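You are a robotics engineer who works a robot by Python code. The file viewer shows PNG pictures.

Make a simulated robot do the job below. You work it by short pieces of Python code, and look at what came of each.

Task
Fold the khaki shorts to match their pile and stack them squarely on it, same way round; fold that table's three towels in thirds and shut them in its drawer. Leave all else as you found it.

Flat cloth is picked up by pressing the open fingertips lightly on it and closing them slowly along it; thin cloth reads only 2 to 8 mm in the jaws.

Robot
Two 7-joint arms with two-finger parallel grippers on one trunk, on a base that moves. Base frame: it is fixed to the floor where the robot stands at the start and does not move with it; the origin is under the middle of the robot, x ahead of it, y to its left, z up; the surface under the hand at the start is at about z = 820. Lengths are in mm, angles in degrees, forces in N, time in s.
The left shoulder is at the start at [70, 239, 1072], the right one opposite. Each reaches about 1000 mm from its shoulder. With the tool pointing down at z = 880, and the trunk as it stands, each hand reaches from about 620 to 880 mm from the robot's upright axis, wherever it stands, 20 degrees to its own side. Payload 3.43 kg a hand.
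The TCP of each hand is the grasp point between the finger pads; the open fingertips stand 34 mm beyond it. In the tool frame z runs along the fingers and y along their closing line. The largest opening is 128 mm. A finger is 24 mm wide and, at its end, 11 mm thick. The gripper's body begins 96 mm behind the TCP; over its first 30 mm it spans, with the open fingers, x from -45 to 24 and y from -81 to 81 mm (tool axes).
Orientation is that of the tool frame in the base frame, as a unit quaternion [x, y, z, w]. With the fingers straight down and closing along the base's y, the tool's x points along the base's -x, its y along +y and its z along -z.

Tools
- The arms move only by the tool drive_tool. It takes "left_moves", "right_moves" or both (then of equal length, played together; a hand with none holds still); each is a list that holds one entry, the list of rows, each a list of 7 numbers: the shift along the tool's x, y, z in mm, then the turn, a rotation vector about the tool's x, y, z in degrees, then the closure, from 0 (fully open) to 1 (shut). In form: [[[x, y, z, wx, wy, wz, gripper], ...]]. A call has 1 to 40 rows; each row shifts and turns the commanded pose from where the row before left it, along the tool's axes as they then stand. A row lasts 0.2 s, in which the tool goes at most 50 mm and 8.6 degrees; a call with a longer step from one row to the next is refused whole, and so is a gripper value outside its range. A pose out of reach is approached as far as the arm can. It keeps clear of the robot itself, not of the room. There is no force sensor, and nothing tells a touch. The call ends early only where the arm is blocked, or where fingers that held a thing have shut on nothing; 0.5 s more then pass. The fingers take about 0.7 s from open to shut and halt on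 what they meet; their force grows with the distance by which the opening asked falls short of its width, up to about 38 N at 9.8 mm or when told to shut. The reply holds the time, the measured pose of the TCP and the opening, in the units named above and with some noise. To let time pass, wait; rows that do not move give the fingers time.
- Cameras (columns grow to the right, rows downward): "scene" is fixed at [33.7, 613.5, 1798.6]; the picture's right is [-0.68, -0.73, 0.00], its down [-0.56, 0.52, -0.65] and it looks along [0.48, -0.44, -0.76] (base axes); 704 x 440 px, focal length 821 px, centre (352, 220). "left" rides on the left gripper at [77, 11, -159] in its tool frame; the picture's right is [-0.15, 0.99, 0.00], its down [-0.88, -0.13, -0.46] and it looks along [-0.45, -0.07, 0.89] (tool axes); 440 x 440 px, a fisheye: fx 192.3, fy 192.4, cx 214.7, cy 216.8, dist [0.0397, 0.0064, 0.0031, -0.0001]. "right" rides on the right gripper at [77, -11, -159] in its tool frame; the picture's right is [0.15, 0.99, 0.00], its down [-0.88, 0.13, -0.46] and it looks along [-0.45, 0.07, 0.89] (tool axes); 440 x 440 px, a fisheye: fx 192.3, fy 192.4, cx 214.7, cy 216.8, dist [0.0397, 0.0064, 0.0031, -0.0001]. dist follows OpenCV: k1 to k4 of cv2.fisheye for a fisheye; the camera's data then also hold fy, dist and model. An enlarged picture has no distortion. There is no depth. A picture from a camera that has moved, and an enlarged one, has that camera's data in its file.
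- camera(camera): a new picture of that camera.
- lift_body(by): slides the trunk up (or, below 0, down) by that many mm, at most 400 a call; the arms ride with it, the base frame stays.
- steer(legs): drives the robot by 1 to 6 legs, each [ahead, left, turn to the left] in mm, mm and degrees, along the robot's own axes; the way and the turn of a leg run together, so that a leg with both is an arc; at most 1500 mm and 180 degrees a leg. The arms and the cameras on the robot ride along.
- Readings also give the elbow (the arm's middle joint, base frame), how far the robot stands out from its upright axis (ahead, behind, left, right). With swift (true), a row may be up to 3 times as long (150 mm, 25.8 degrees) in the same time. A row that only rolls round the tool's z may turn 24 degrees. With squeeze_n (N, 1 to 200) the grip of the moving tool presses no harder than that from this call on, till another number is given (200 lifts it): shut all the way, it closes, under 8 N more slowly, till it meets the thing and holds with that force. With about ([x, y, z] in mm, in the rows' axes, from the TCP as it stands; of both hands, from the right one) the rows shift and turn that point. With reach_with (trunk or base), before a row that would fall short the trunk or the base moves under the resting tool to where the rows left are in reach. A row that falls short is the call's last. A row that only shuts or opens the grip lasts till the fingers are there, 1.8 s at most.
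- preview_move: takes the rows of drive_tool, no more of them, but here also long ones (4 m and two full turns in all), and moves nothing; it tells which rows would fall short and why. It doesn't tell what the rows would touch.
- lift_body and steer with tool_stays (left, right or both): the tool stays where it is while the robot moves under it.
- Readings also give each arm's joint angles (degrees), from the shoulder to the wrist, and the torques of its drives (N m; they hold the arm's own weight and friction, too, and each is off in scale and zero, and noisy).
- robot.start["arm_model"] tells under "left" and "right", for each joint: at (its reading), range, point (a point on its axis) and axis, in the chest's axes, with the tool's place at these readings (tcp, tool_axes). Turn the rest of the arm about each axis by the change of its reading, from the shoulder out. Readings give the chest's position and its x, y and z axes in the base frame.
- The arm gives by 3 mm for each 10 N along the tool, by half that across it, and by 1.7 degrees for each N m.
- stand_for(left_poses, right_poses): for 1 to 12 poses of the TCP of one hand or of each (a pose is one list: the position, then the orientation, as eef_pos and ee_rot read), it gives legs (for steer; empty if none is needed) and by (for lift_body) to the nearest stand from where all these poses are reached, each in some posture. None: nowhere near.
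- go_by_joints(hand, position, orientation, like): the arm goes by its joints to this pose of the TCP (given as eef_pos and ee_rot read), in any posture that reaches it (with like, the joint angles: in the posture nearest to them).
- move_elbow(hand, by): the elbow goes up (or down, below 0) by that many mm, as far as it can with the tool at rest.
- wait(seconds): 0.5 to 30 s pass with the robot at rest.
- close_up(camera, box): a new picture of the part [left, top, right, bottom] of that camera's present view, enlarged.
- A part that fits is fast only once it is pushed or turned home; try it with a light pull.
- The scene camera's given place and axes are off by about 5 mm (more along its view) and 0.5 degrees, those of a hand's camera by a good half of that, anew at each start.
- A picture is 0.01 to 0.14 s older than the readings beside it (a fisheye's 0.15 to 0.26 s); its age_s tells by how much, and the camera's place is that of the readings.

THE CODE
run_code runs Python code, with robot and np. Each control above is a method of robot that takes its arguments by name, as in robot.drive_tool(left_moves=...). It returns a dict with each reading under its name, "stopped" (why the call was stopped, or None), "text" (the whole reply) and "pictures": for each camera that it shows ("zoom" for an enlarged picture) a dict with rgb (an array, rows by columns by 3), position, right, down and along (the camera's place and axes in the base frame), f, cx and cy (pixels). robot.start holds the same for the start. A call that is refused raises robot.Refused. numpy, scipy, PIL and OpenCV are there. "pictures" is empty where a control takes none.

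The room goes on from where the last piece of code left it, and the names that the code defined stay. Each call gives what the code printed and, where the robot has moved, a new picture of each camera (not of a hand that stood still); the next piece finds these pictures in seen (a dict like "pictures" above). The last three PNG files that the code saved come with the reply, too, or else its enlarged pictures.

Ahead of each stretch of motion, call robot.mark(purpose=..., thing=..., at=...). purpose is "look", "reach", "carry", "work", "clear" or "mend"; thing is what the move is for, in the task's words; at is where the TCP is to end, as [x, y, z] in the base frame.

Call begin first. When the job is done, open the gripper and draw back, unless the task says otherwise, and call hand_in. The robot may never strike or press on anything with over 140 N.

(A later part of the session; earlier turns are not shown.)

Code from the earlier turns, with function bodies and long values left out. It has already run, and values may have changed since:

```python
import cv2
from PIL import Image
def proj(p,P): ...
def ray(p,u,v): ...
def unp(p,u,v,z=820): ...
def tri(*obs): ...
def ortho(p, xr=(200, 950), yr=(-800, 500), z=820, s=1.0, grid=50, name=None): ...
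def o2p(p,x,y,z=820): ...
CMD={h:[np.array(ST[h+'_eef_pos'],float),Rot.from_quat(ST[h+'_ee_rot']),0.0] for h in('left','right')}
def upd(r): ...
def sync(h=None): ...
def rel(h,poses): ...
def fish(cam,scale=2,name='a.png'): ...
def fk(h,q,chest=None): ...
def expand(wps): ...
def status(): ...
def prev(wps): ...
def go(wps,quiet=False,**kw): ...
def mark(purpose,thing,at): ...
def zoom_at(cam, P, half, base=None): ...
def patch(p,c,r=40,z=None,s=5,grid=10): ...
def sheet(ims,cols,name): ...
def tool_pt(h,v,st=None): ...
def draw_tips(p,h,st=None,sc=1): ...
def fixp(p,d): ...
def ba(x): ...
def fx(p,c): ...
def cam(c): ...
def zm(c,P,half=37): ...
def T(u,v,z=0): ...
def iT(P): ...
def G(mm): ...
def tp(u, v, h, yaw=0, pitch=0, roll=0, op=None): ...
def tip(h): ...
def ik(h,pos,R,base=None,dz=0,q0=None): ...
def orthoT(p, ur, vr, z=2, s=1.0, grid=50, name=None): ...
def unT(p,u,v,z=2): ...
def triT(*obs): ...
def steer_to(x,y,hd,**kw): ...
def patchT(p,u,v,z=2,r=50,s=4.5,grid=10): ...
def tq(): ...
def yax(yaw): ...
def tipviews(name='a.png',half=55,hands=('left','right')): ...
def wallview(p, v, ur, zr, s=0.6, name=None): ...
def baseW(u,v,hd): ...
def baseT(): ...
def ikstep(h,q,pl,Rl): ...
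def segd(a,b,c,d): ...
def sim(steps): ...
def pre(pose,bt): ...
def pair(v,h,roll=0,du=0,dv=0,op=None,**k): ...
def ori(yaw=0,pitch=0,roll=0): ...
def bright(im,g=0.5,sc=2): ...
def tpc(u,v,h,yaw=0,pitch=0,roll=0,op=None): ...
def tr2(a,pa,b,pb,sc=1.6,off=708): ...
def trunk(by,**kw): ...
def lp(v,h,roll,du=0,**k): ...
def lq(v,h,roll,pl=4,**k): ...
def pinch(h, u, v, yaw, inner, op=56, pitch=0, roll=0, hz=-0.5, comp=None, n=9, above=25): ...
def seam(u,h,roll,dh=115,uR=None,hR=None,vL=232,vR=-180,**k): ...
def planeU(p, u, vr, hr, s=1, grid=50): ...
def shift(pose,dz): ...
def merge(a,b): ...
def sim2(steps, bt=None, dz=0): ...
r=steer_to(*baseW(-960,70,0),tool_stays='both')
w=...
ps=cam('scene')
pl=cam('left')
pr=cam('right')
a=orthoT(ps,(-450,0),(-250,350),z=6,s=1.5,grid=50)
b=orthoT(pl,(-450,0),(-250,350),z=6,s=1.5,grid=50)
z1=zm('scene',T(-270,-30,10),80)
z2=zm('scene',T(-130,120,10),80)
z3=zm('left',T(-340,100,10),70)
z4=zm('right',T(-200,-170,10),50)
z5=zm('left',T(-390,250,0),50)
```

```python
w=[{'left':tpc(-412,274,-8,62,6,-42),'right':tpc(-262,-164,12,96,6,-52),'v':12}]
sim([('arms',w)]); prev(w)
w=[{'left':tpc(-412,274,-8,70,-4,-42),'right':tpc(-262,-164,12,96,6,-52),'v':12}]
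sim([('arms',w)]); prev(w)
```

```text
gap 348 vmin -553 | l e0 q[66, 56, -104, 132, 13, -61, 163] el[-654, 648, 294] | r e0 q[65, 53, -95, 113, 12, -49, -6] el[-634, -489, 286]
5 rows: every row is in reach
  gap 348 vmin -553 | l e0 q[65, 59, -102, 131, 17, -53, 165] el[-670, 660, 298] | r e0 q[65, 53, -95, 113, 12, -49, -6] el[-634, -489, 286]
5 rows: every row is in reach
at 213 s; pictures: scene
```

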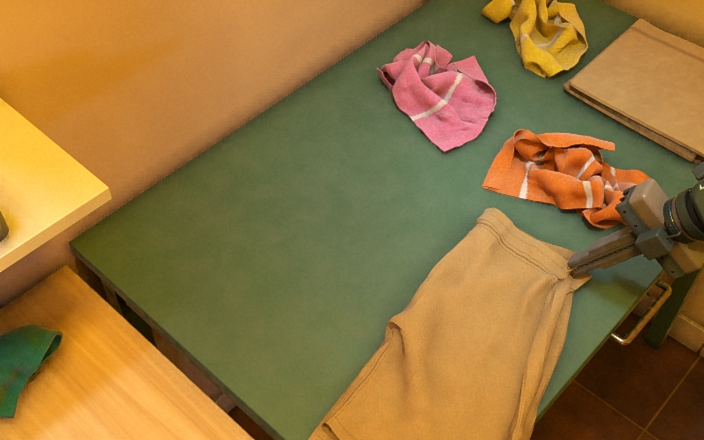

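```python
w=[{'left':tpc(-408,272,-12,68,-2,-42),'right':tpc(-261,-163,15,96,6,-52),'v':12}]
mark('work','khaki shorts (lengthwise fold)',w[-1]['right'][0])
go(w)
z1=zm('scene',T(-270,-30,10),80); z2=zm('scene',T(-130,120,10),80)
sheet([z1['rgb'],z2['rgb']],2,'a.png')
z3=zm('left',T(-340,100,10),70); z4=zm('right',T(-200,-170,10),50); z5=zm('left',T(-390,250,0),50)
sheet([cv2.resize(z['rgb'],(660,660),interpolation=cv2.INTER_CUBIC) for z in (z3,z4,z5)],3,'b.png')
```

```text
left [142.7, 293.9, 833.5] err [-0.3  1.   0.2] 0.2 open 2.0 elbow [-144.0, 649.0, 1092.0] q [56.5, 58.1, -91.4, 129.6, 18.4, -55.5, 157.8]
right [318.6, -145.6, 855.6] err [-0.1  0.2 -0.2] 0.3 open 2.0 elbow [-5.0, -490.0, 1113.0] q [65.9, 52.6, -96.1, 112.5, 11.3, -48.7, -5.9]
chest [-373.5, 42.7, 1232.6] base [-375.6, 41.7, 4.5] t 214.7
at 215 s; pictures: scene, right, left, a.png, b.png
```

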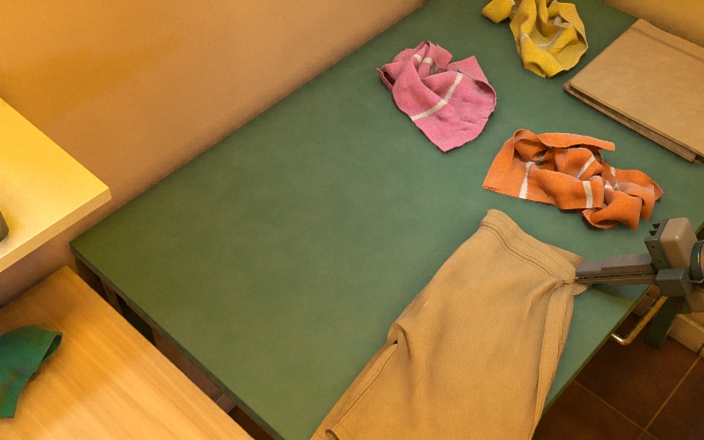

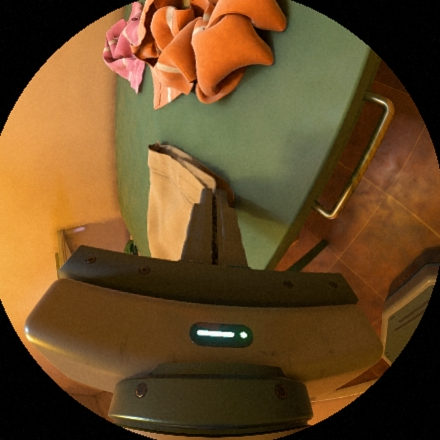

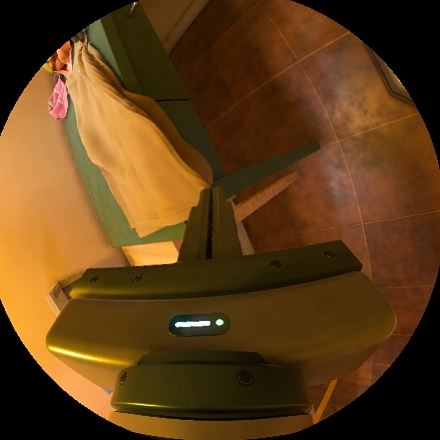

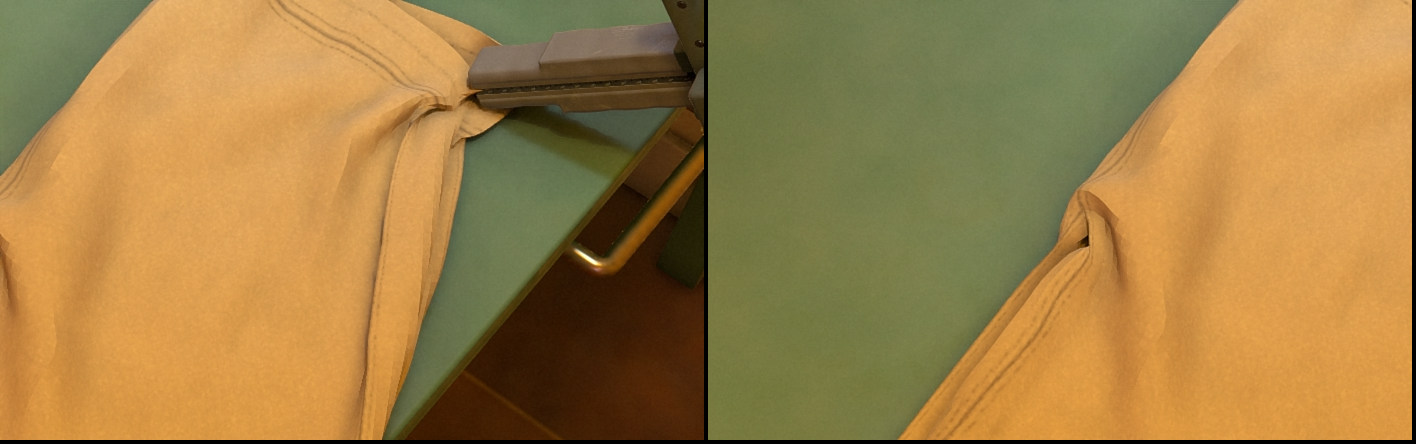

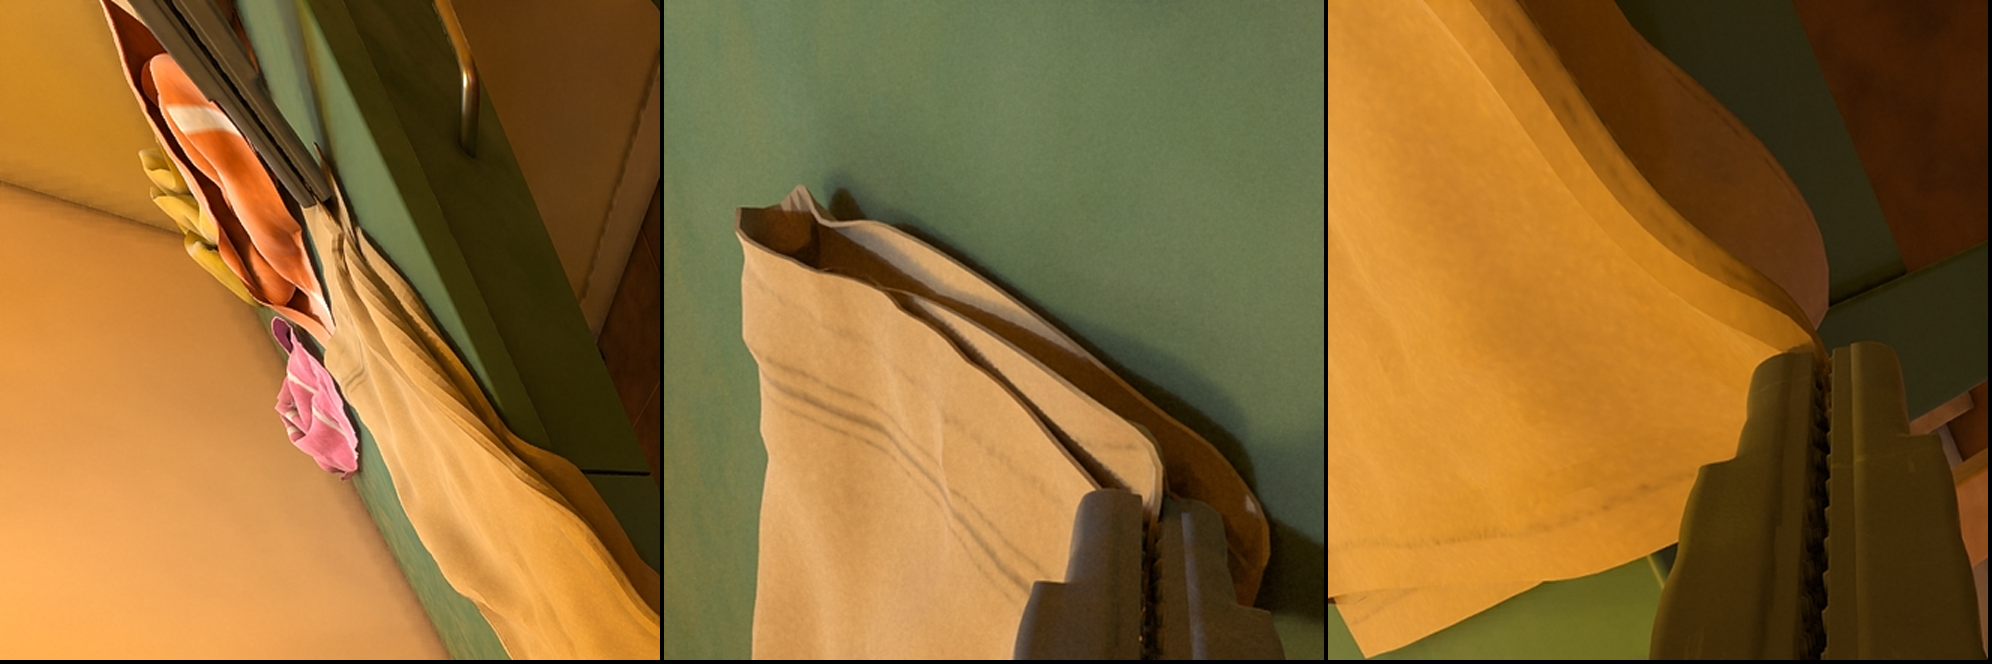

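```python
Hh=T(-385,-200,-70)
hl=zm('left',Hh,30); hr=zm('right',Hh,80); hs=zm('scene',Hh,50)
HP=dict(l=hl,r=hr,s=hs)
def gridim(im,step=50):
    im=im.copy()
    for x in range(0,im.shape[1],step):
        cv2.line(im,(x,0),(x,6),(0,255,255),1); cv2.putText(im,str(x),(x+2,16),cv2.FONT_HERSHEY_SIMPLEX,0.35,(0,255,255),1)
    for y in range(0,im.shape[0],step):
        cv2.line(im,(0,y),(6,y),(0,255,255),1); cv2.putText(im,str(y),(8,y+4),cv2.FONT_HERSHEY_SIMPLEX,0.35,(0,255,255),1)
    return im
Image.fromarray(gridim(bright(hl['rgb']))).save('a.png');Image.fromarray(gridim(bright(hr['rgb']))).save('b.png');Image.fromarray(gridim(bright(hs['rgb']))).save('c.png')
```

```text
at 215 s; pictures: a.png, b.png, c.png
```

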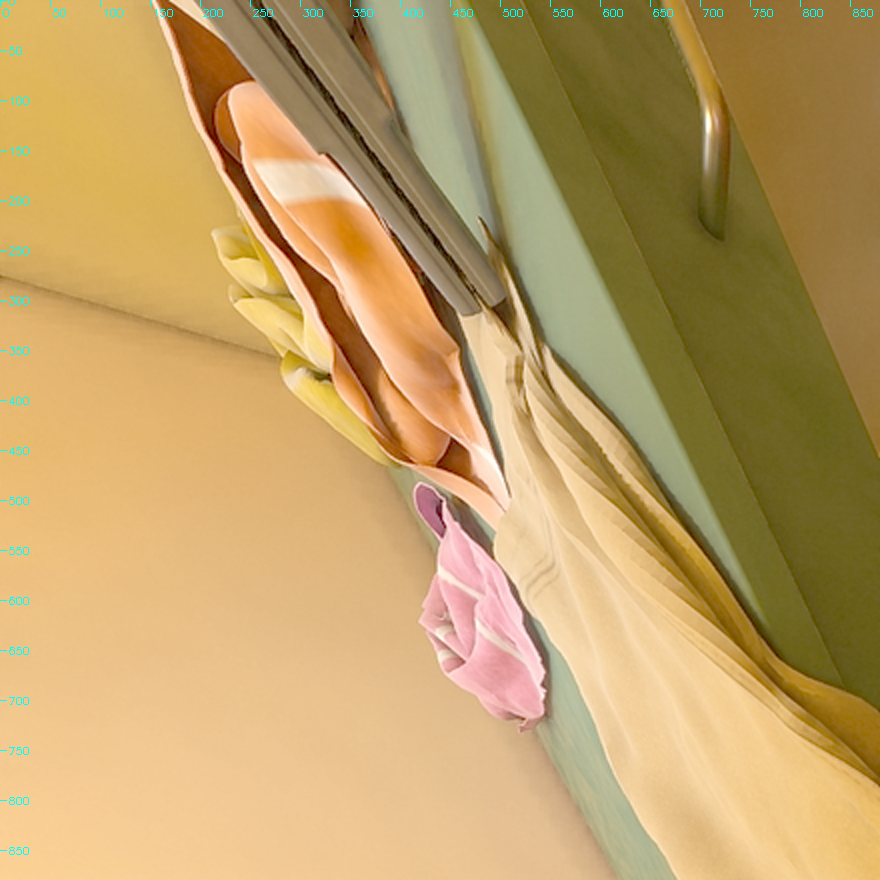

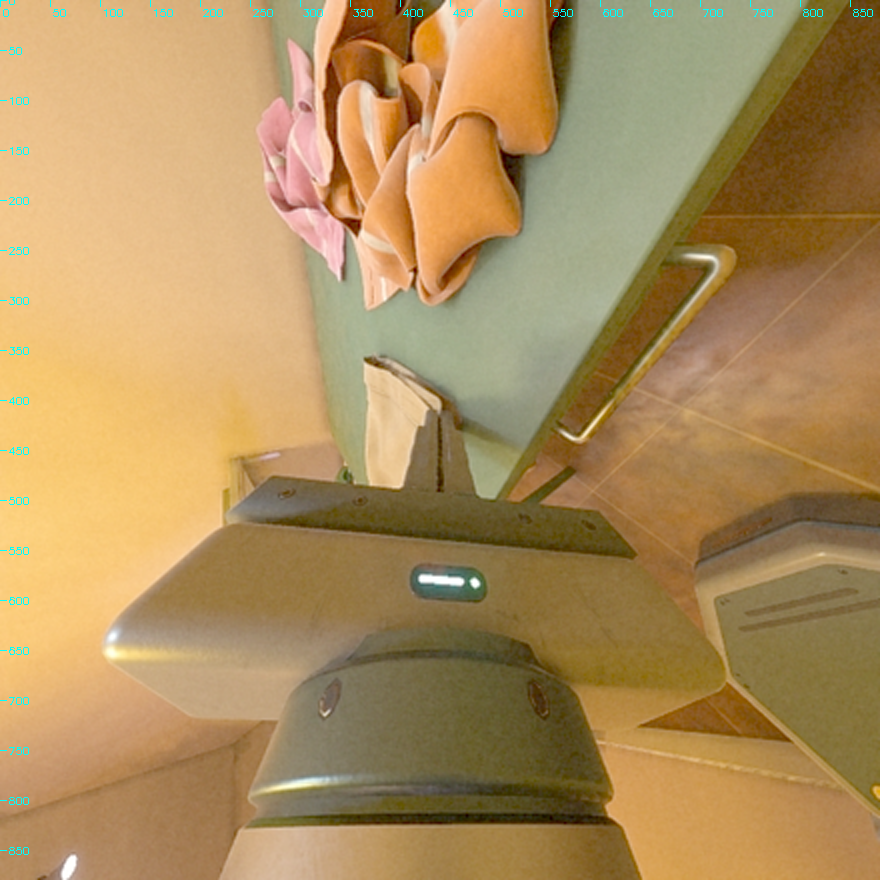

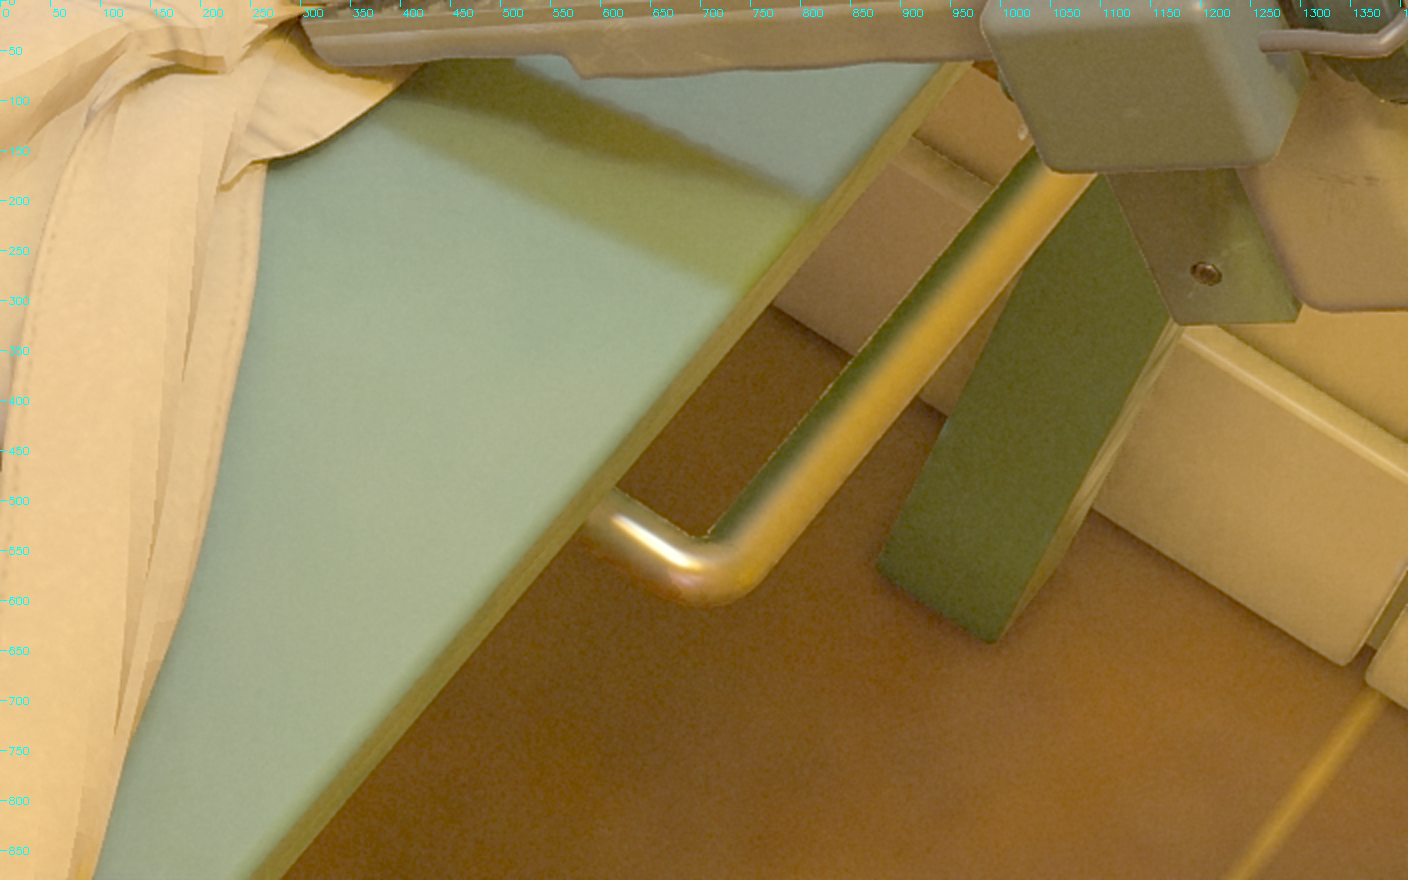

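```python
X,res=tri((hl,716/2,92/2),(hr,581/2,441/2),(hs,712/2,588/2)); print(iT(X),res)
hh=iT(X)[2]
print('right bend',unT(hr,730/2,256/2,hh))
print('post root',unT(hl,711/2,230/2,hh))
im=planeU(cam('left'),-325,(-400,330),(-200,30),s=1.6,grid=25); Image.fromarray(bright(im,0.6,1)).save('a.png')
```

```text
[-357.9 -177.4  -93.3] [2.3 2.4 1.3]
right bend [-354.5 -316.7  -93.3]
post root [-318.6 -172.2  -93.3]
at 215 s; pictures: a.png
```

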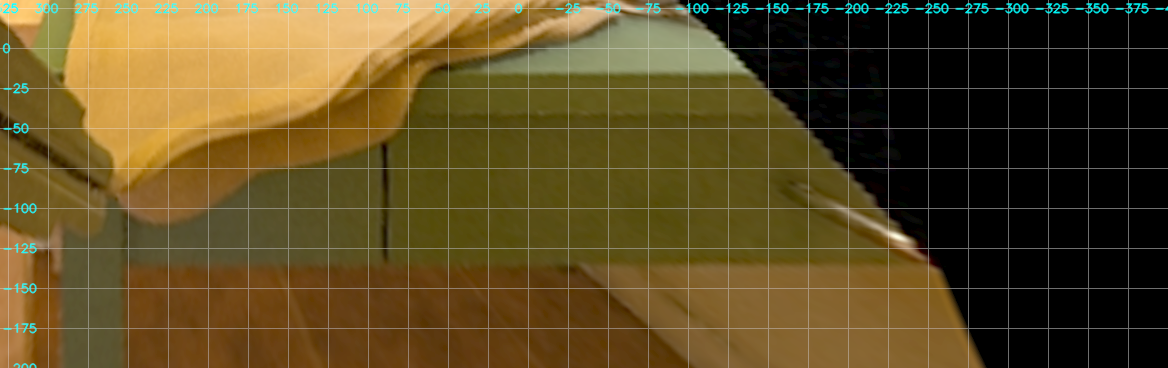

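```python
w=[{'left':tpc(-410,272,-14,68,-2,-42,24),'right':tpc(-262,-163,19,96,6,-52,18),'n':3},
   {'left':tpc(-440,280,10,66,0,-40,30),'right':tpc(-292,-166,36,96,6,-50,20),'v':16},
   {'left':tpc(-420,255,110,48,10,-25,50),'right':tpc(-310,-120,70,96,6,-42,20),'v':40},
   {'left':tpc(-300,190,150,20,22,-8,60),'right':tpc(-310,-50,70,98,6,-35,20),'v':45}]
sim([('arms',w)]); prev(w)
mark('clear','khaki shorts',w[-1]['left'][0])
go(w)
ps=cam('scene'); pl=cam('left'); pr=cam('right')
a=orthoT(ps,(-450,0),(-250,350),z=6,s=1.5,grid=50)
b=orthoT(pl,(-450,0),(-250,350),z=6,s=1.5,grid=50)
sheet([np.array(a),np.array(b)],1,'a.png')
sheet([cv2.resize(pl['rgb'],(800,800),interpolation=cv2.INTER_CUBIC),cv2.resize(pr['rgb'],(800,800),interpolation=cv2.INTER_CUBIC)],2,'b.png')
```

```text
gap 348 vmin -554 | l e0 q[56, 58, -91, 130, 18, -56, 158] el[-684, 658, 268] | r e0 q[67, 53, -96, 113, 12, -50, -6] el[-632, -489, 292]
  gap 348 vmin -567 | l e0 q[58, 61, -92, 136, 21, -61, 157] el[-692, 668, 284] | r e0 q[68, 55, -97, 119, 16, -53, -7] el[-643, -503, 306]
  gap 317 vmin -560 | l e0 q[82, 51, -91, 135, 57, -77, 137] el[-606, 626, 366] | r e0 q[76, 50, -97, 123, 32, -63, -10] el[-604, -477, 334]
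  gap 146 vmin -528 | l e0 q[92, 32, -95, 109, 68, -81, 101] el[-513, 508, 423] | r e0 q[80, 40, -96, 118, 43, -67, -12] el[-552, -420, 342]
13 rows: every row is in reach
left [264.9, 210.9, 1001.1] err [ 0.   0.7 -0.1] 0.1 open 60.0 elbow [37.0, 514.0, 1244.0] q [92.2, 31.8, -94.8, 109.4, 67.2, -81.6, 101.5]
right [268.8, -36.9, 917.0] err [ 0.2 -0.6 -0.7] 0.1 open 20.6 elbow [70.0, -417.0, 1166.0] q [79.6, 40.6, -96.7, 118.4, 42.8, -66.8, -11.2]
chest [-372.4, 42.4, 1232.1] base [-375.6, 41.7, 4.5] t 218.4
at 218 s; pictures: scene, right, left, a.png, b.png
```

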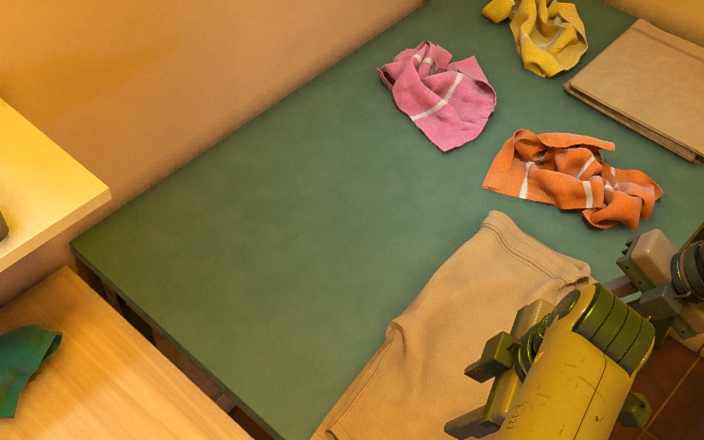

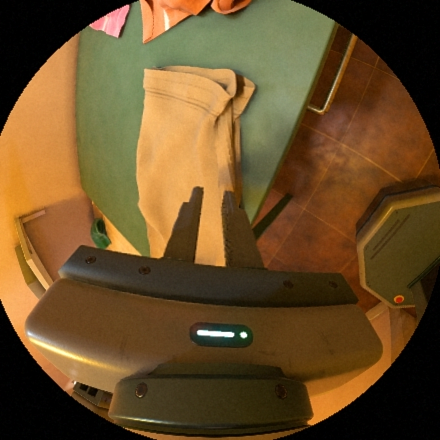

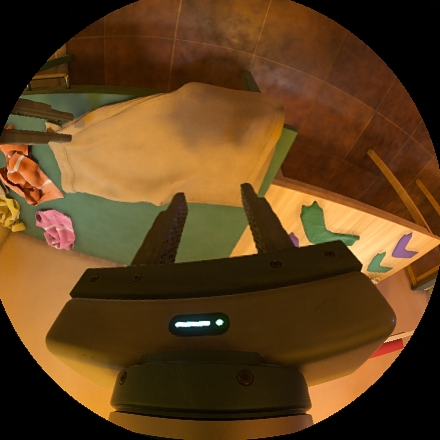

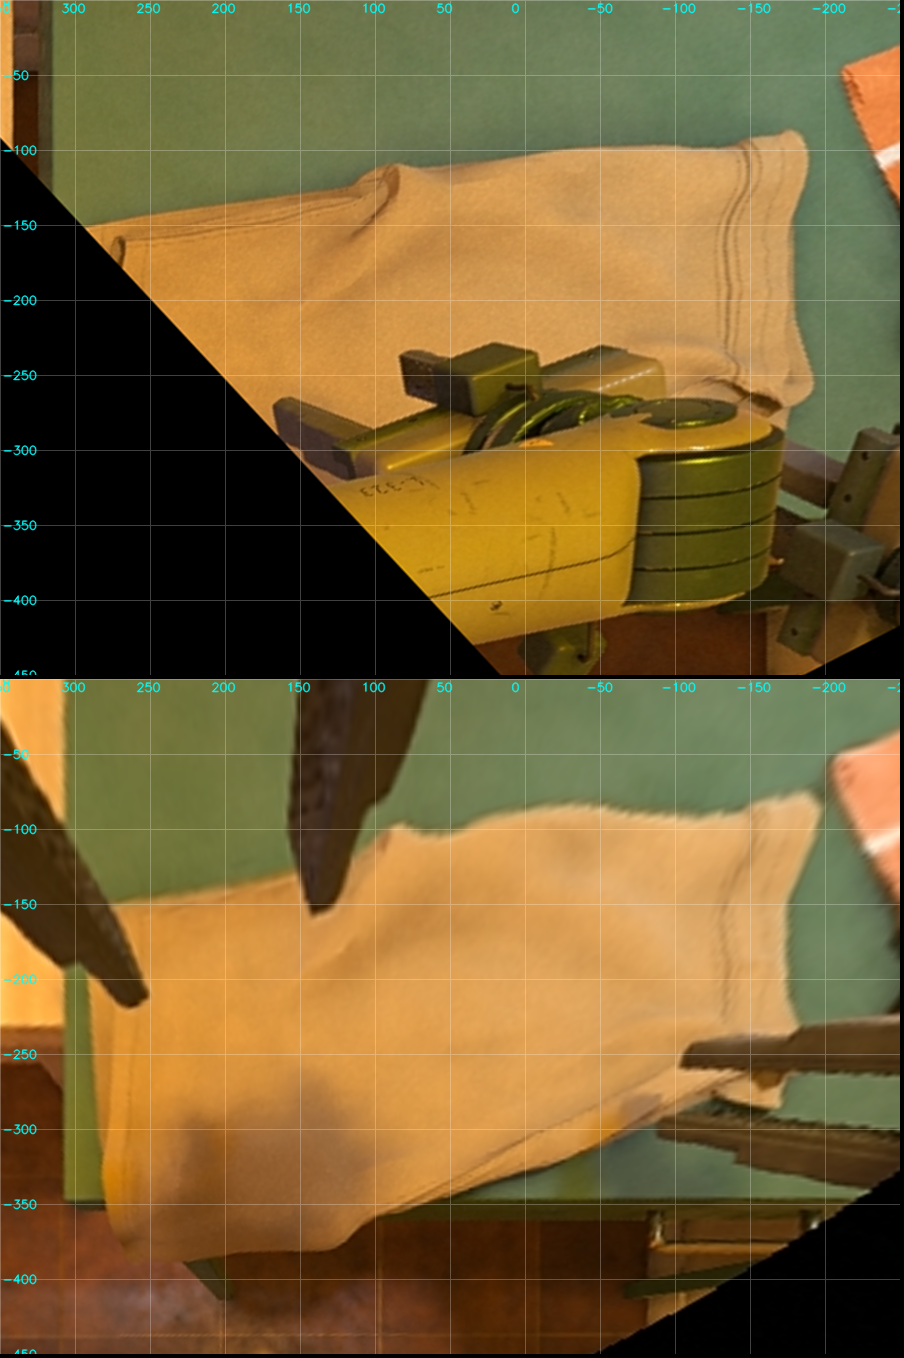

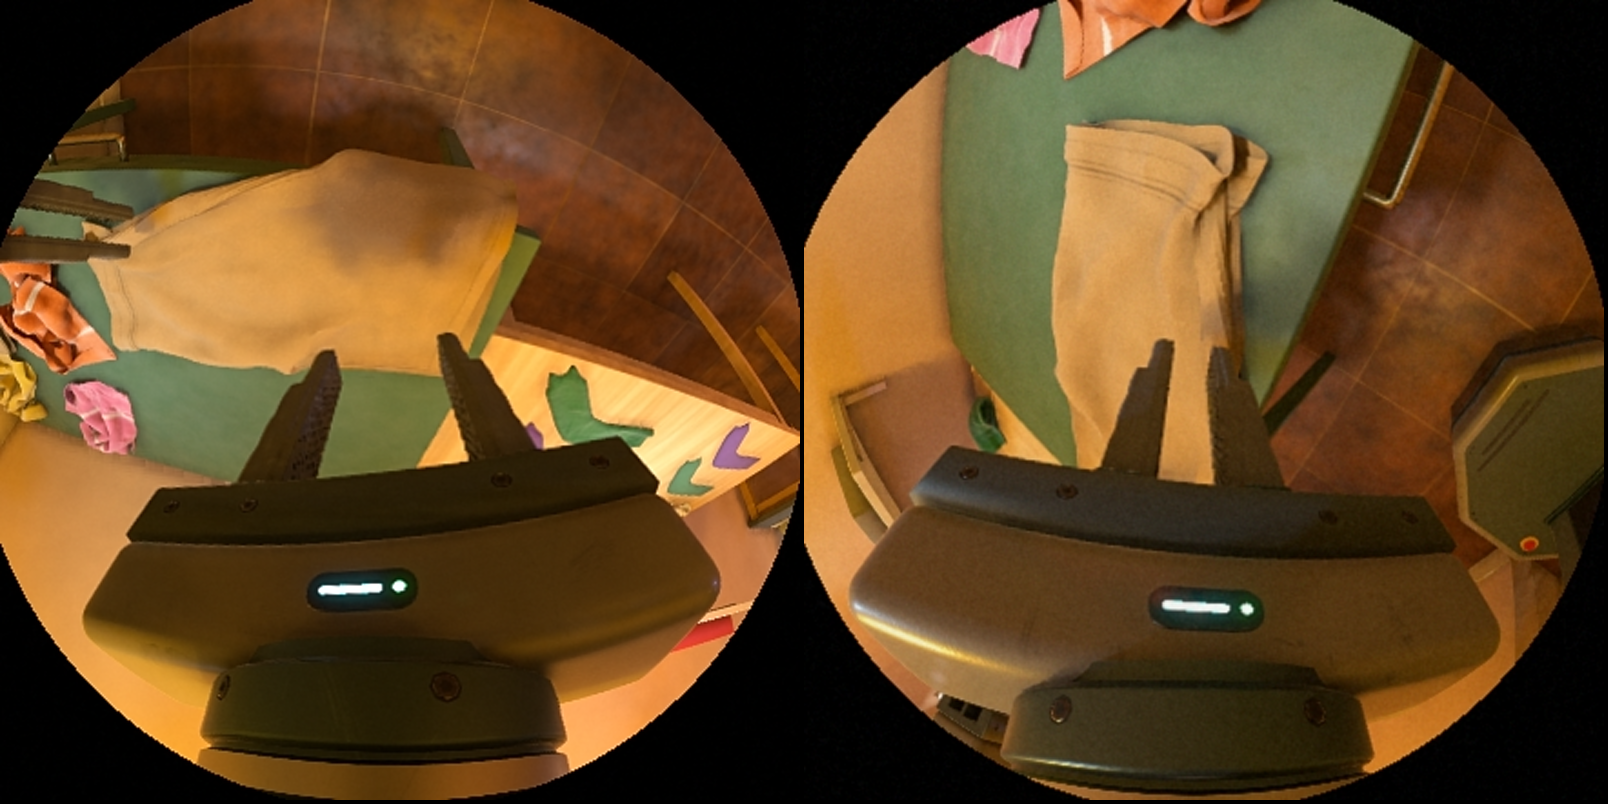

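```python
def cu(c,box): return fx(robot.close_up(camera=c,box=[int(b) for b in box])['pictures']['zoom'],c)
z1=cu('right',[190,60,290,160]); z2=cu('right',[190,130,290,230]); z3=cu('left',[50,60,170,180]); z4=cu('left',[120,50,220,150])
sheet([cv2.resize(z['rgb'],(700,700),interpolation=cv2.INTER_CUBIC) for z in (z1,z2,z3,z4)],2,'a.png')
```

```text
at 218 s; pictures: a.png
```

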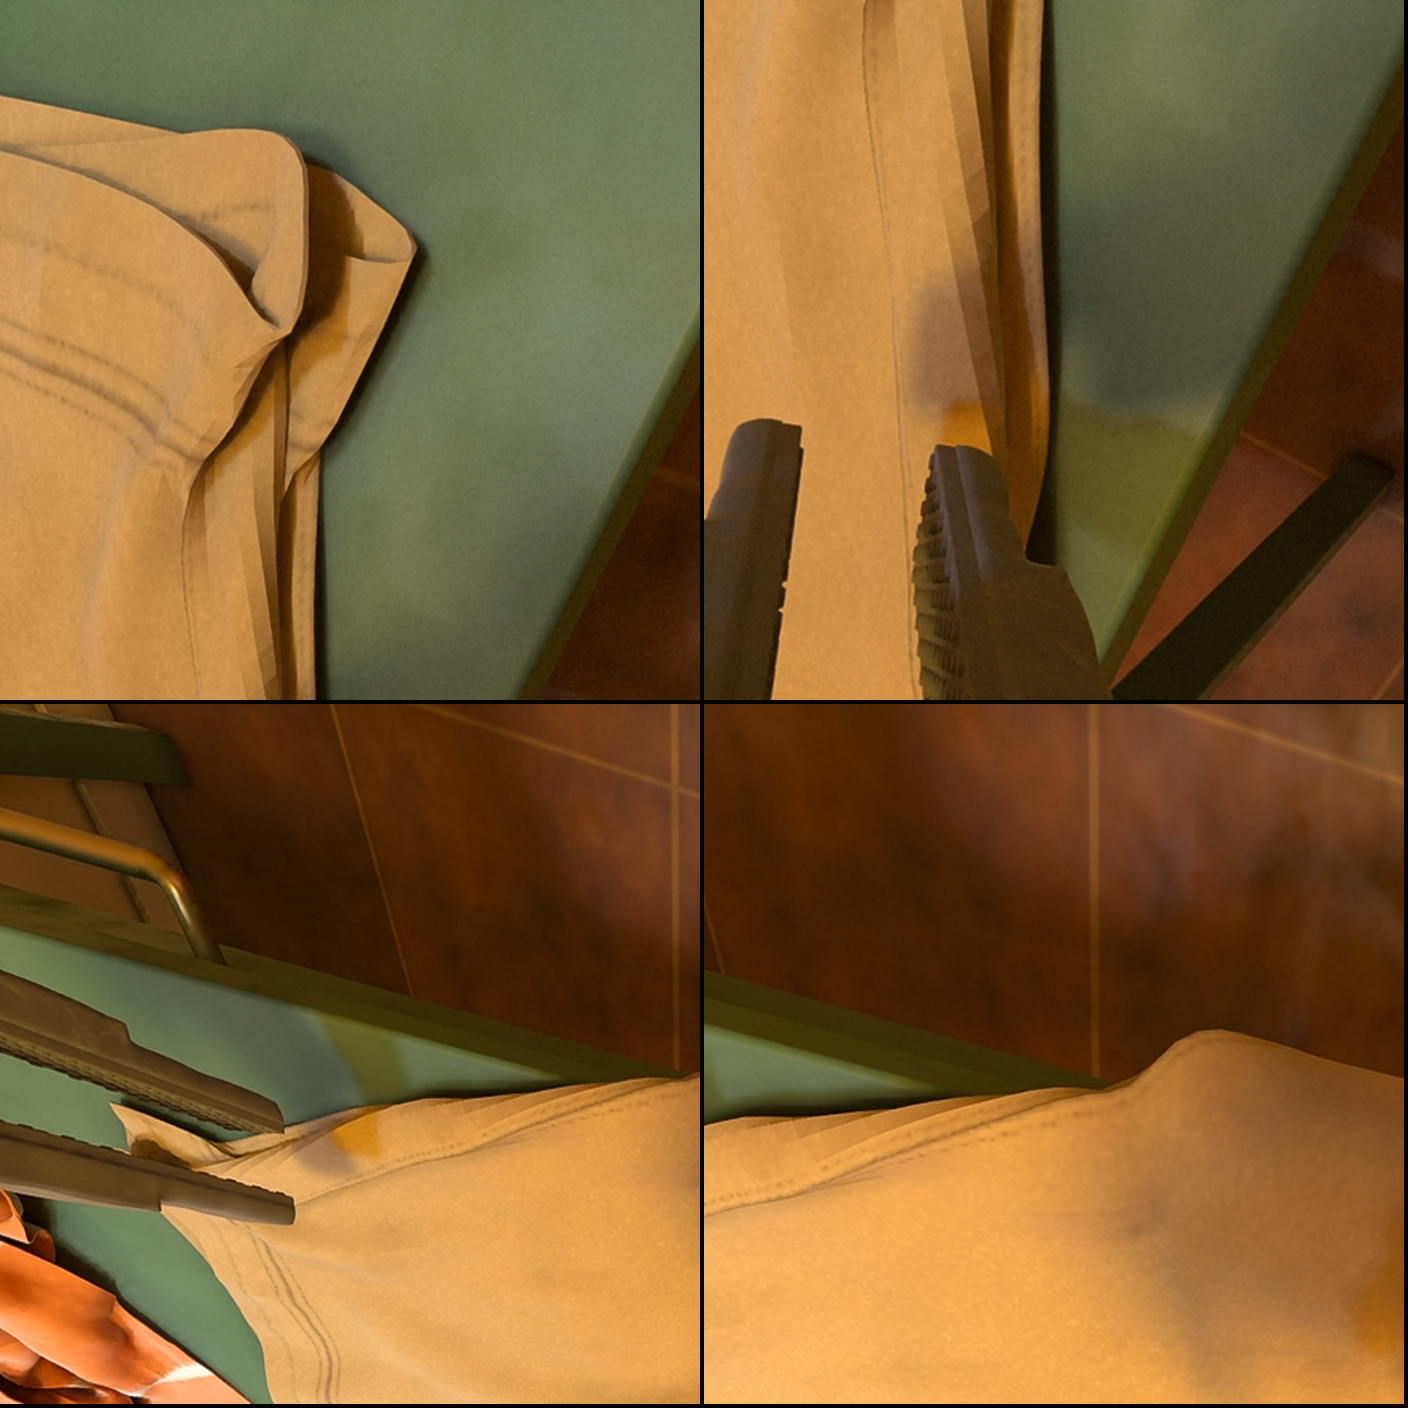

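```python
zp=zm('scene',T(-140,-640,26),90)
a=orthoT(zp,(-340,40),(-830,-450),z=26,s=2,grid=25)
b=orthoT(pl,(-430,-50),(-240,140),z=10,s=2,grid=25)
sheet([np.array(a),np.array(b)],2,'a.png')
Image.fromarray(bright(zp['rgb'],0.9,2)).save('b.png')
```

```text
at 218 s; pictures: a.png, b.png
```

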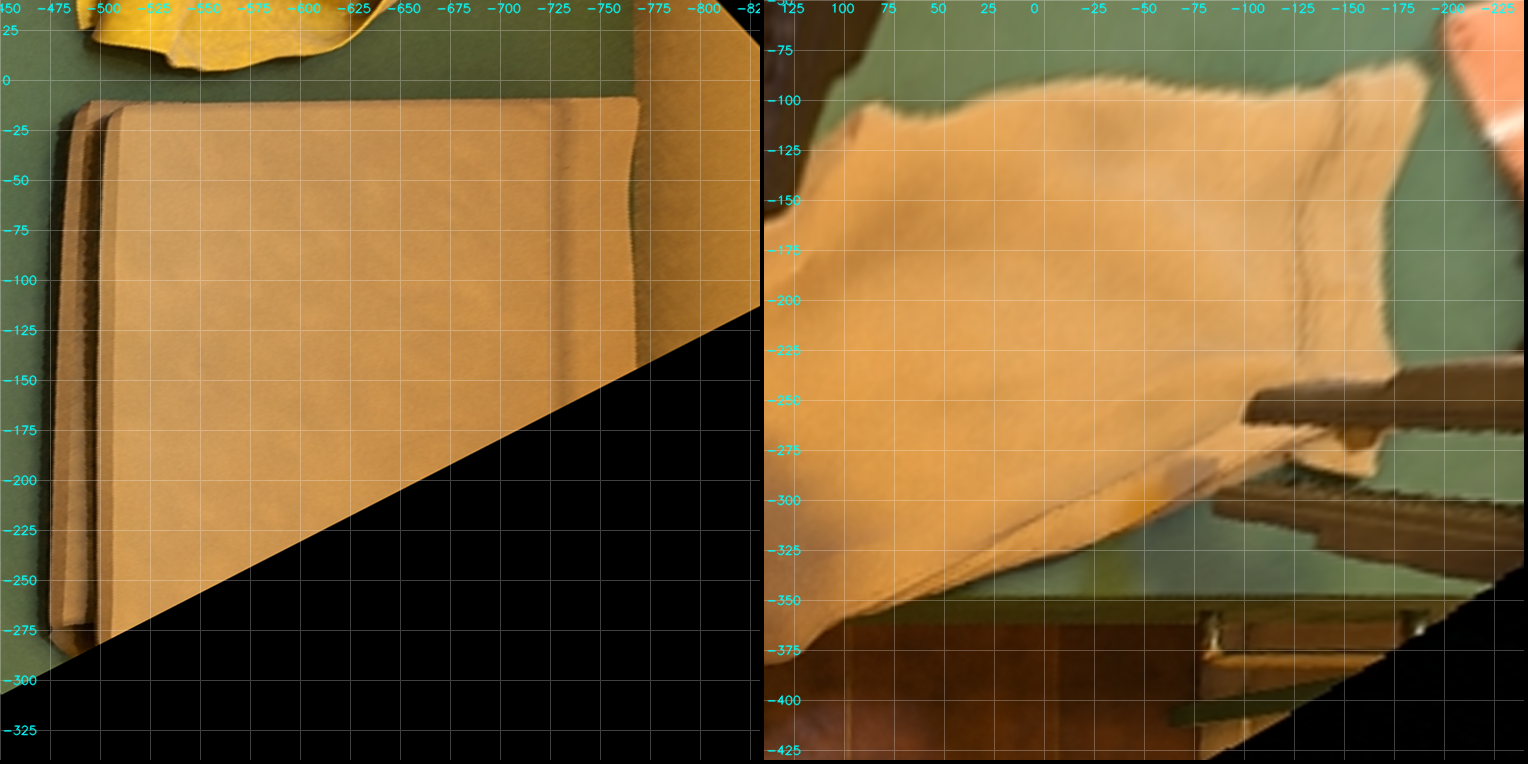

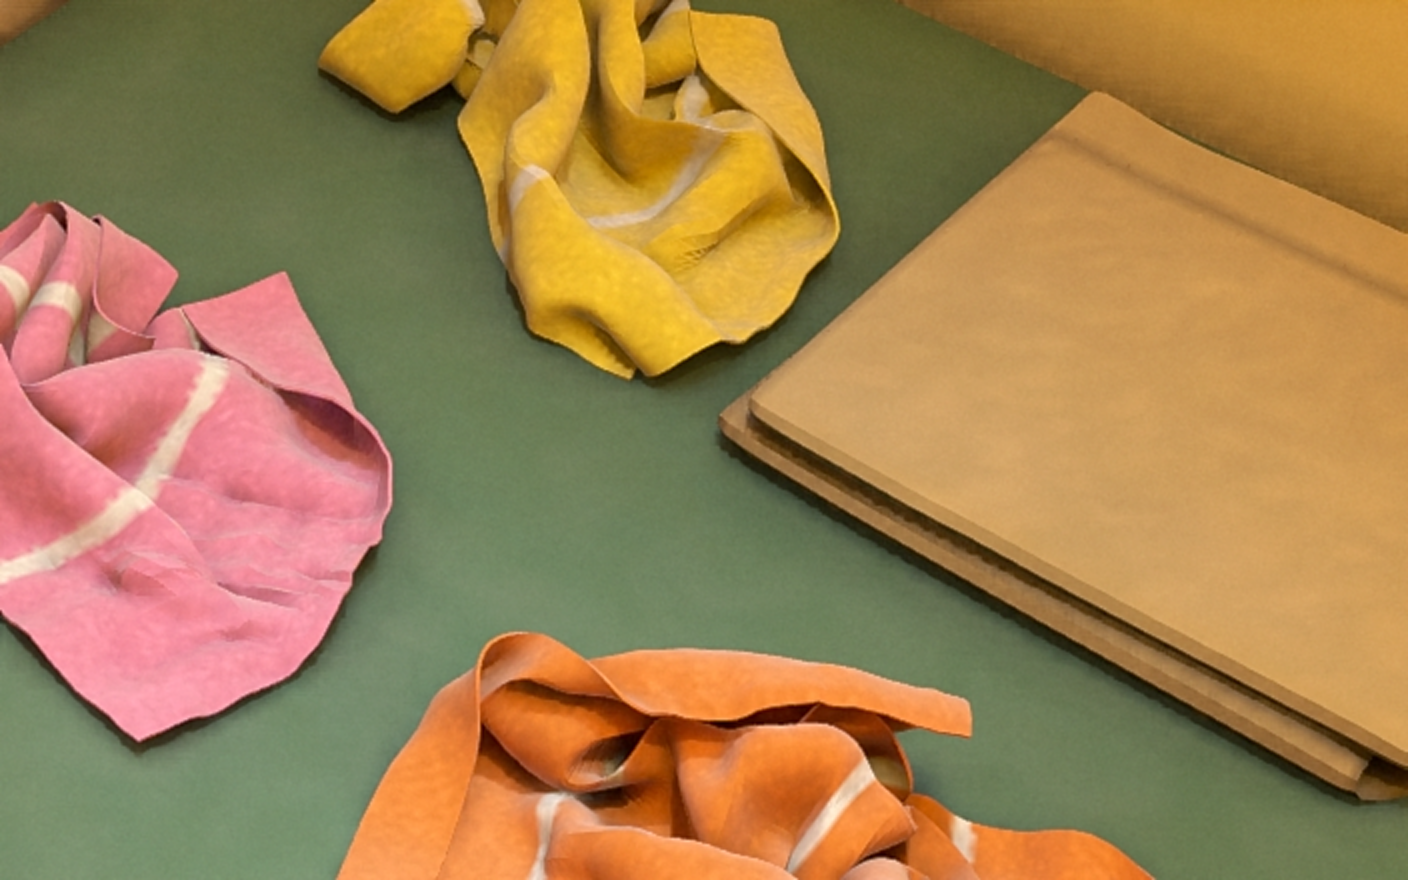

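```python
w=[{'left':tp(-200,130,110,8,28,-3,60),'right':tpc(-390,20,45,94,3,-58,55)},
   {'left':tp(-135,95,70,0,32,0,60),'right':tpc(-440,88,-5,90,0,-80,80)}]
sim([('arms',w)]); prev(w)
```

```text
gap 119 vmin -468 | l e0 q[90, 19, -98, 88, 62, -74, 83] el[-479, 423, 402] | r e0 q[64, 27, -105, 131, -2, -97, 11] el[-539, -336, 229]
  gap 155 vmin -359 | l e0 q[86, 12, -100, 72, 59, -65, 71] el[-469, 366, 374] | r e0 q[47, 11, -113, 113, -38, -112, 12] el[-590, -223, 107]
6 rows: every row is in reach
at 218 s; pictures: scene
```

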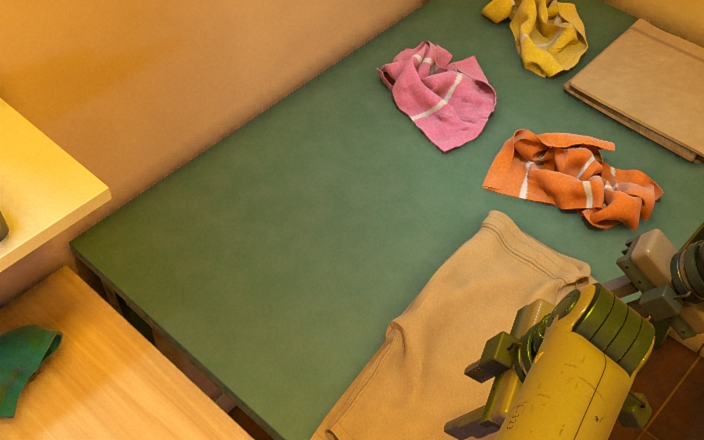

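```python
w=[{'left':tp(-250,140,115,10,26,-3,60),'right':tpc(-390,20,45,98,3,-56,55)},
   {'left':tp(-200,100,80,4,30,0,60),'right':tpc(-430,80,-5,100,0,-76,80)}]
sim([('arms',w)]); prev(w)
mark('reach','khaki shorts cross-fold line',w[-1]['right'][0])
go(w)
ps=cam('scene'); pl=cam('left'); pr=cam('right')
z1=zm('right',T(-350,90,-5),60); z2=zm('left',T(-350,90,0),60)
sheet([bright(z1['rgb'],0.7,1.8),bright(z2['rgb'],0.7,1.8)],2,'a.png')
im=planeU(z1,-350,(0,200),(-80,50),s=4,grid=10)
b=orthoT(pl,(-420,-70),(-50,250),z=6,s=2,grid=25)
sheet([bright(im,0.7,1),np.array(b)],2,'b.png')
```

```text
gap 111 vmin -472 | l e0 q[91, 23, -98, 98, 63, -78, 90] el[-486, 446, 409] | r e0 q[65, 30, -104, 132, 1, -91, 8] el[-544, -354, 238]
  gap 123 vmin -392 | l e0 q[88, 15, -101, 86, 58, -73, 83] el[-472, 392, 387] | r e0 q[52, 18, -116, 119, -34, -102, 13] el[-571, -272, 142]
6 rows: every row is in reach
left [368.0, 127.7, 935.3] err [-0.1  0.8 -0.1] 0.2 open 60.0 elbow [86.0, 401.0, 1211.0] q [87.9, 15.2, -101.0, 86.2, 58.1, -72.3, 83.2]
right [125.0, 83.2, 821.8] err [-0.2 -0.4 -1.4] 0.1 open 79.8 elbow [33.0, -274.0, 962.0] q [51.1, 18.6, -115.1, 118.3, -35.1, -100.3, 12.8]
chest [-372.7, 42.6, 1232.9] base [-375.6, 41.7, 4.5] t 221.0
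at 221 s; pictures: scene, right, left, a.png, b.png
```

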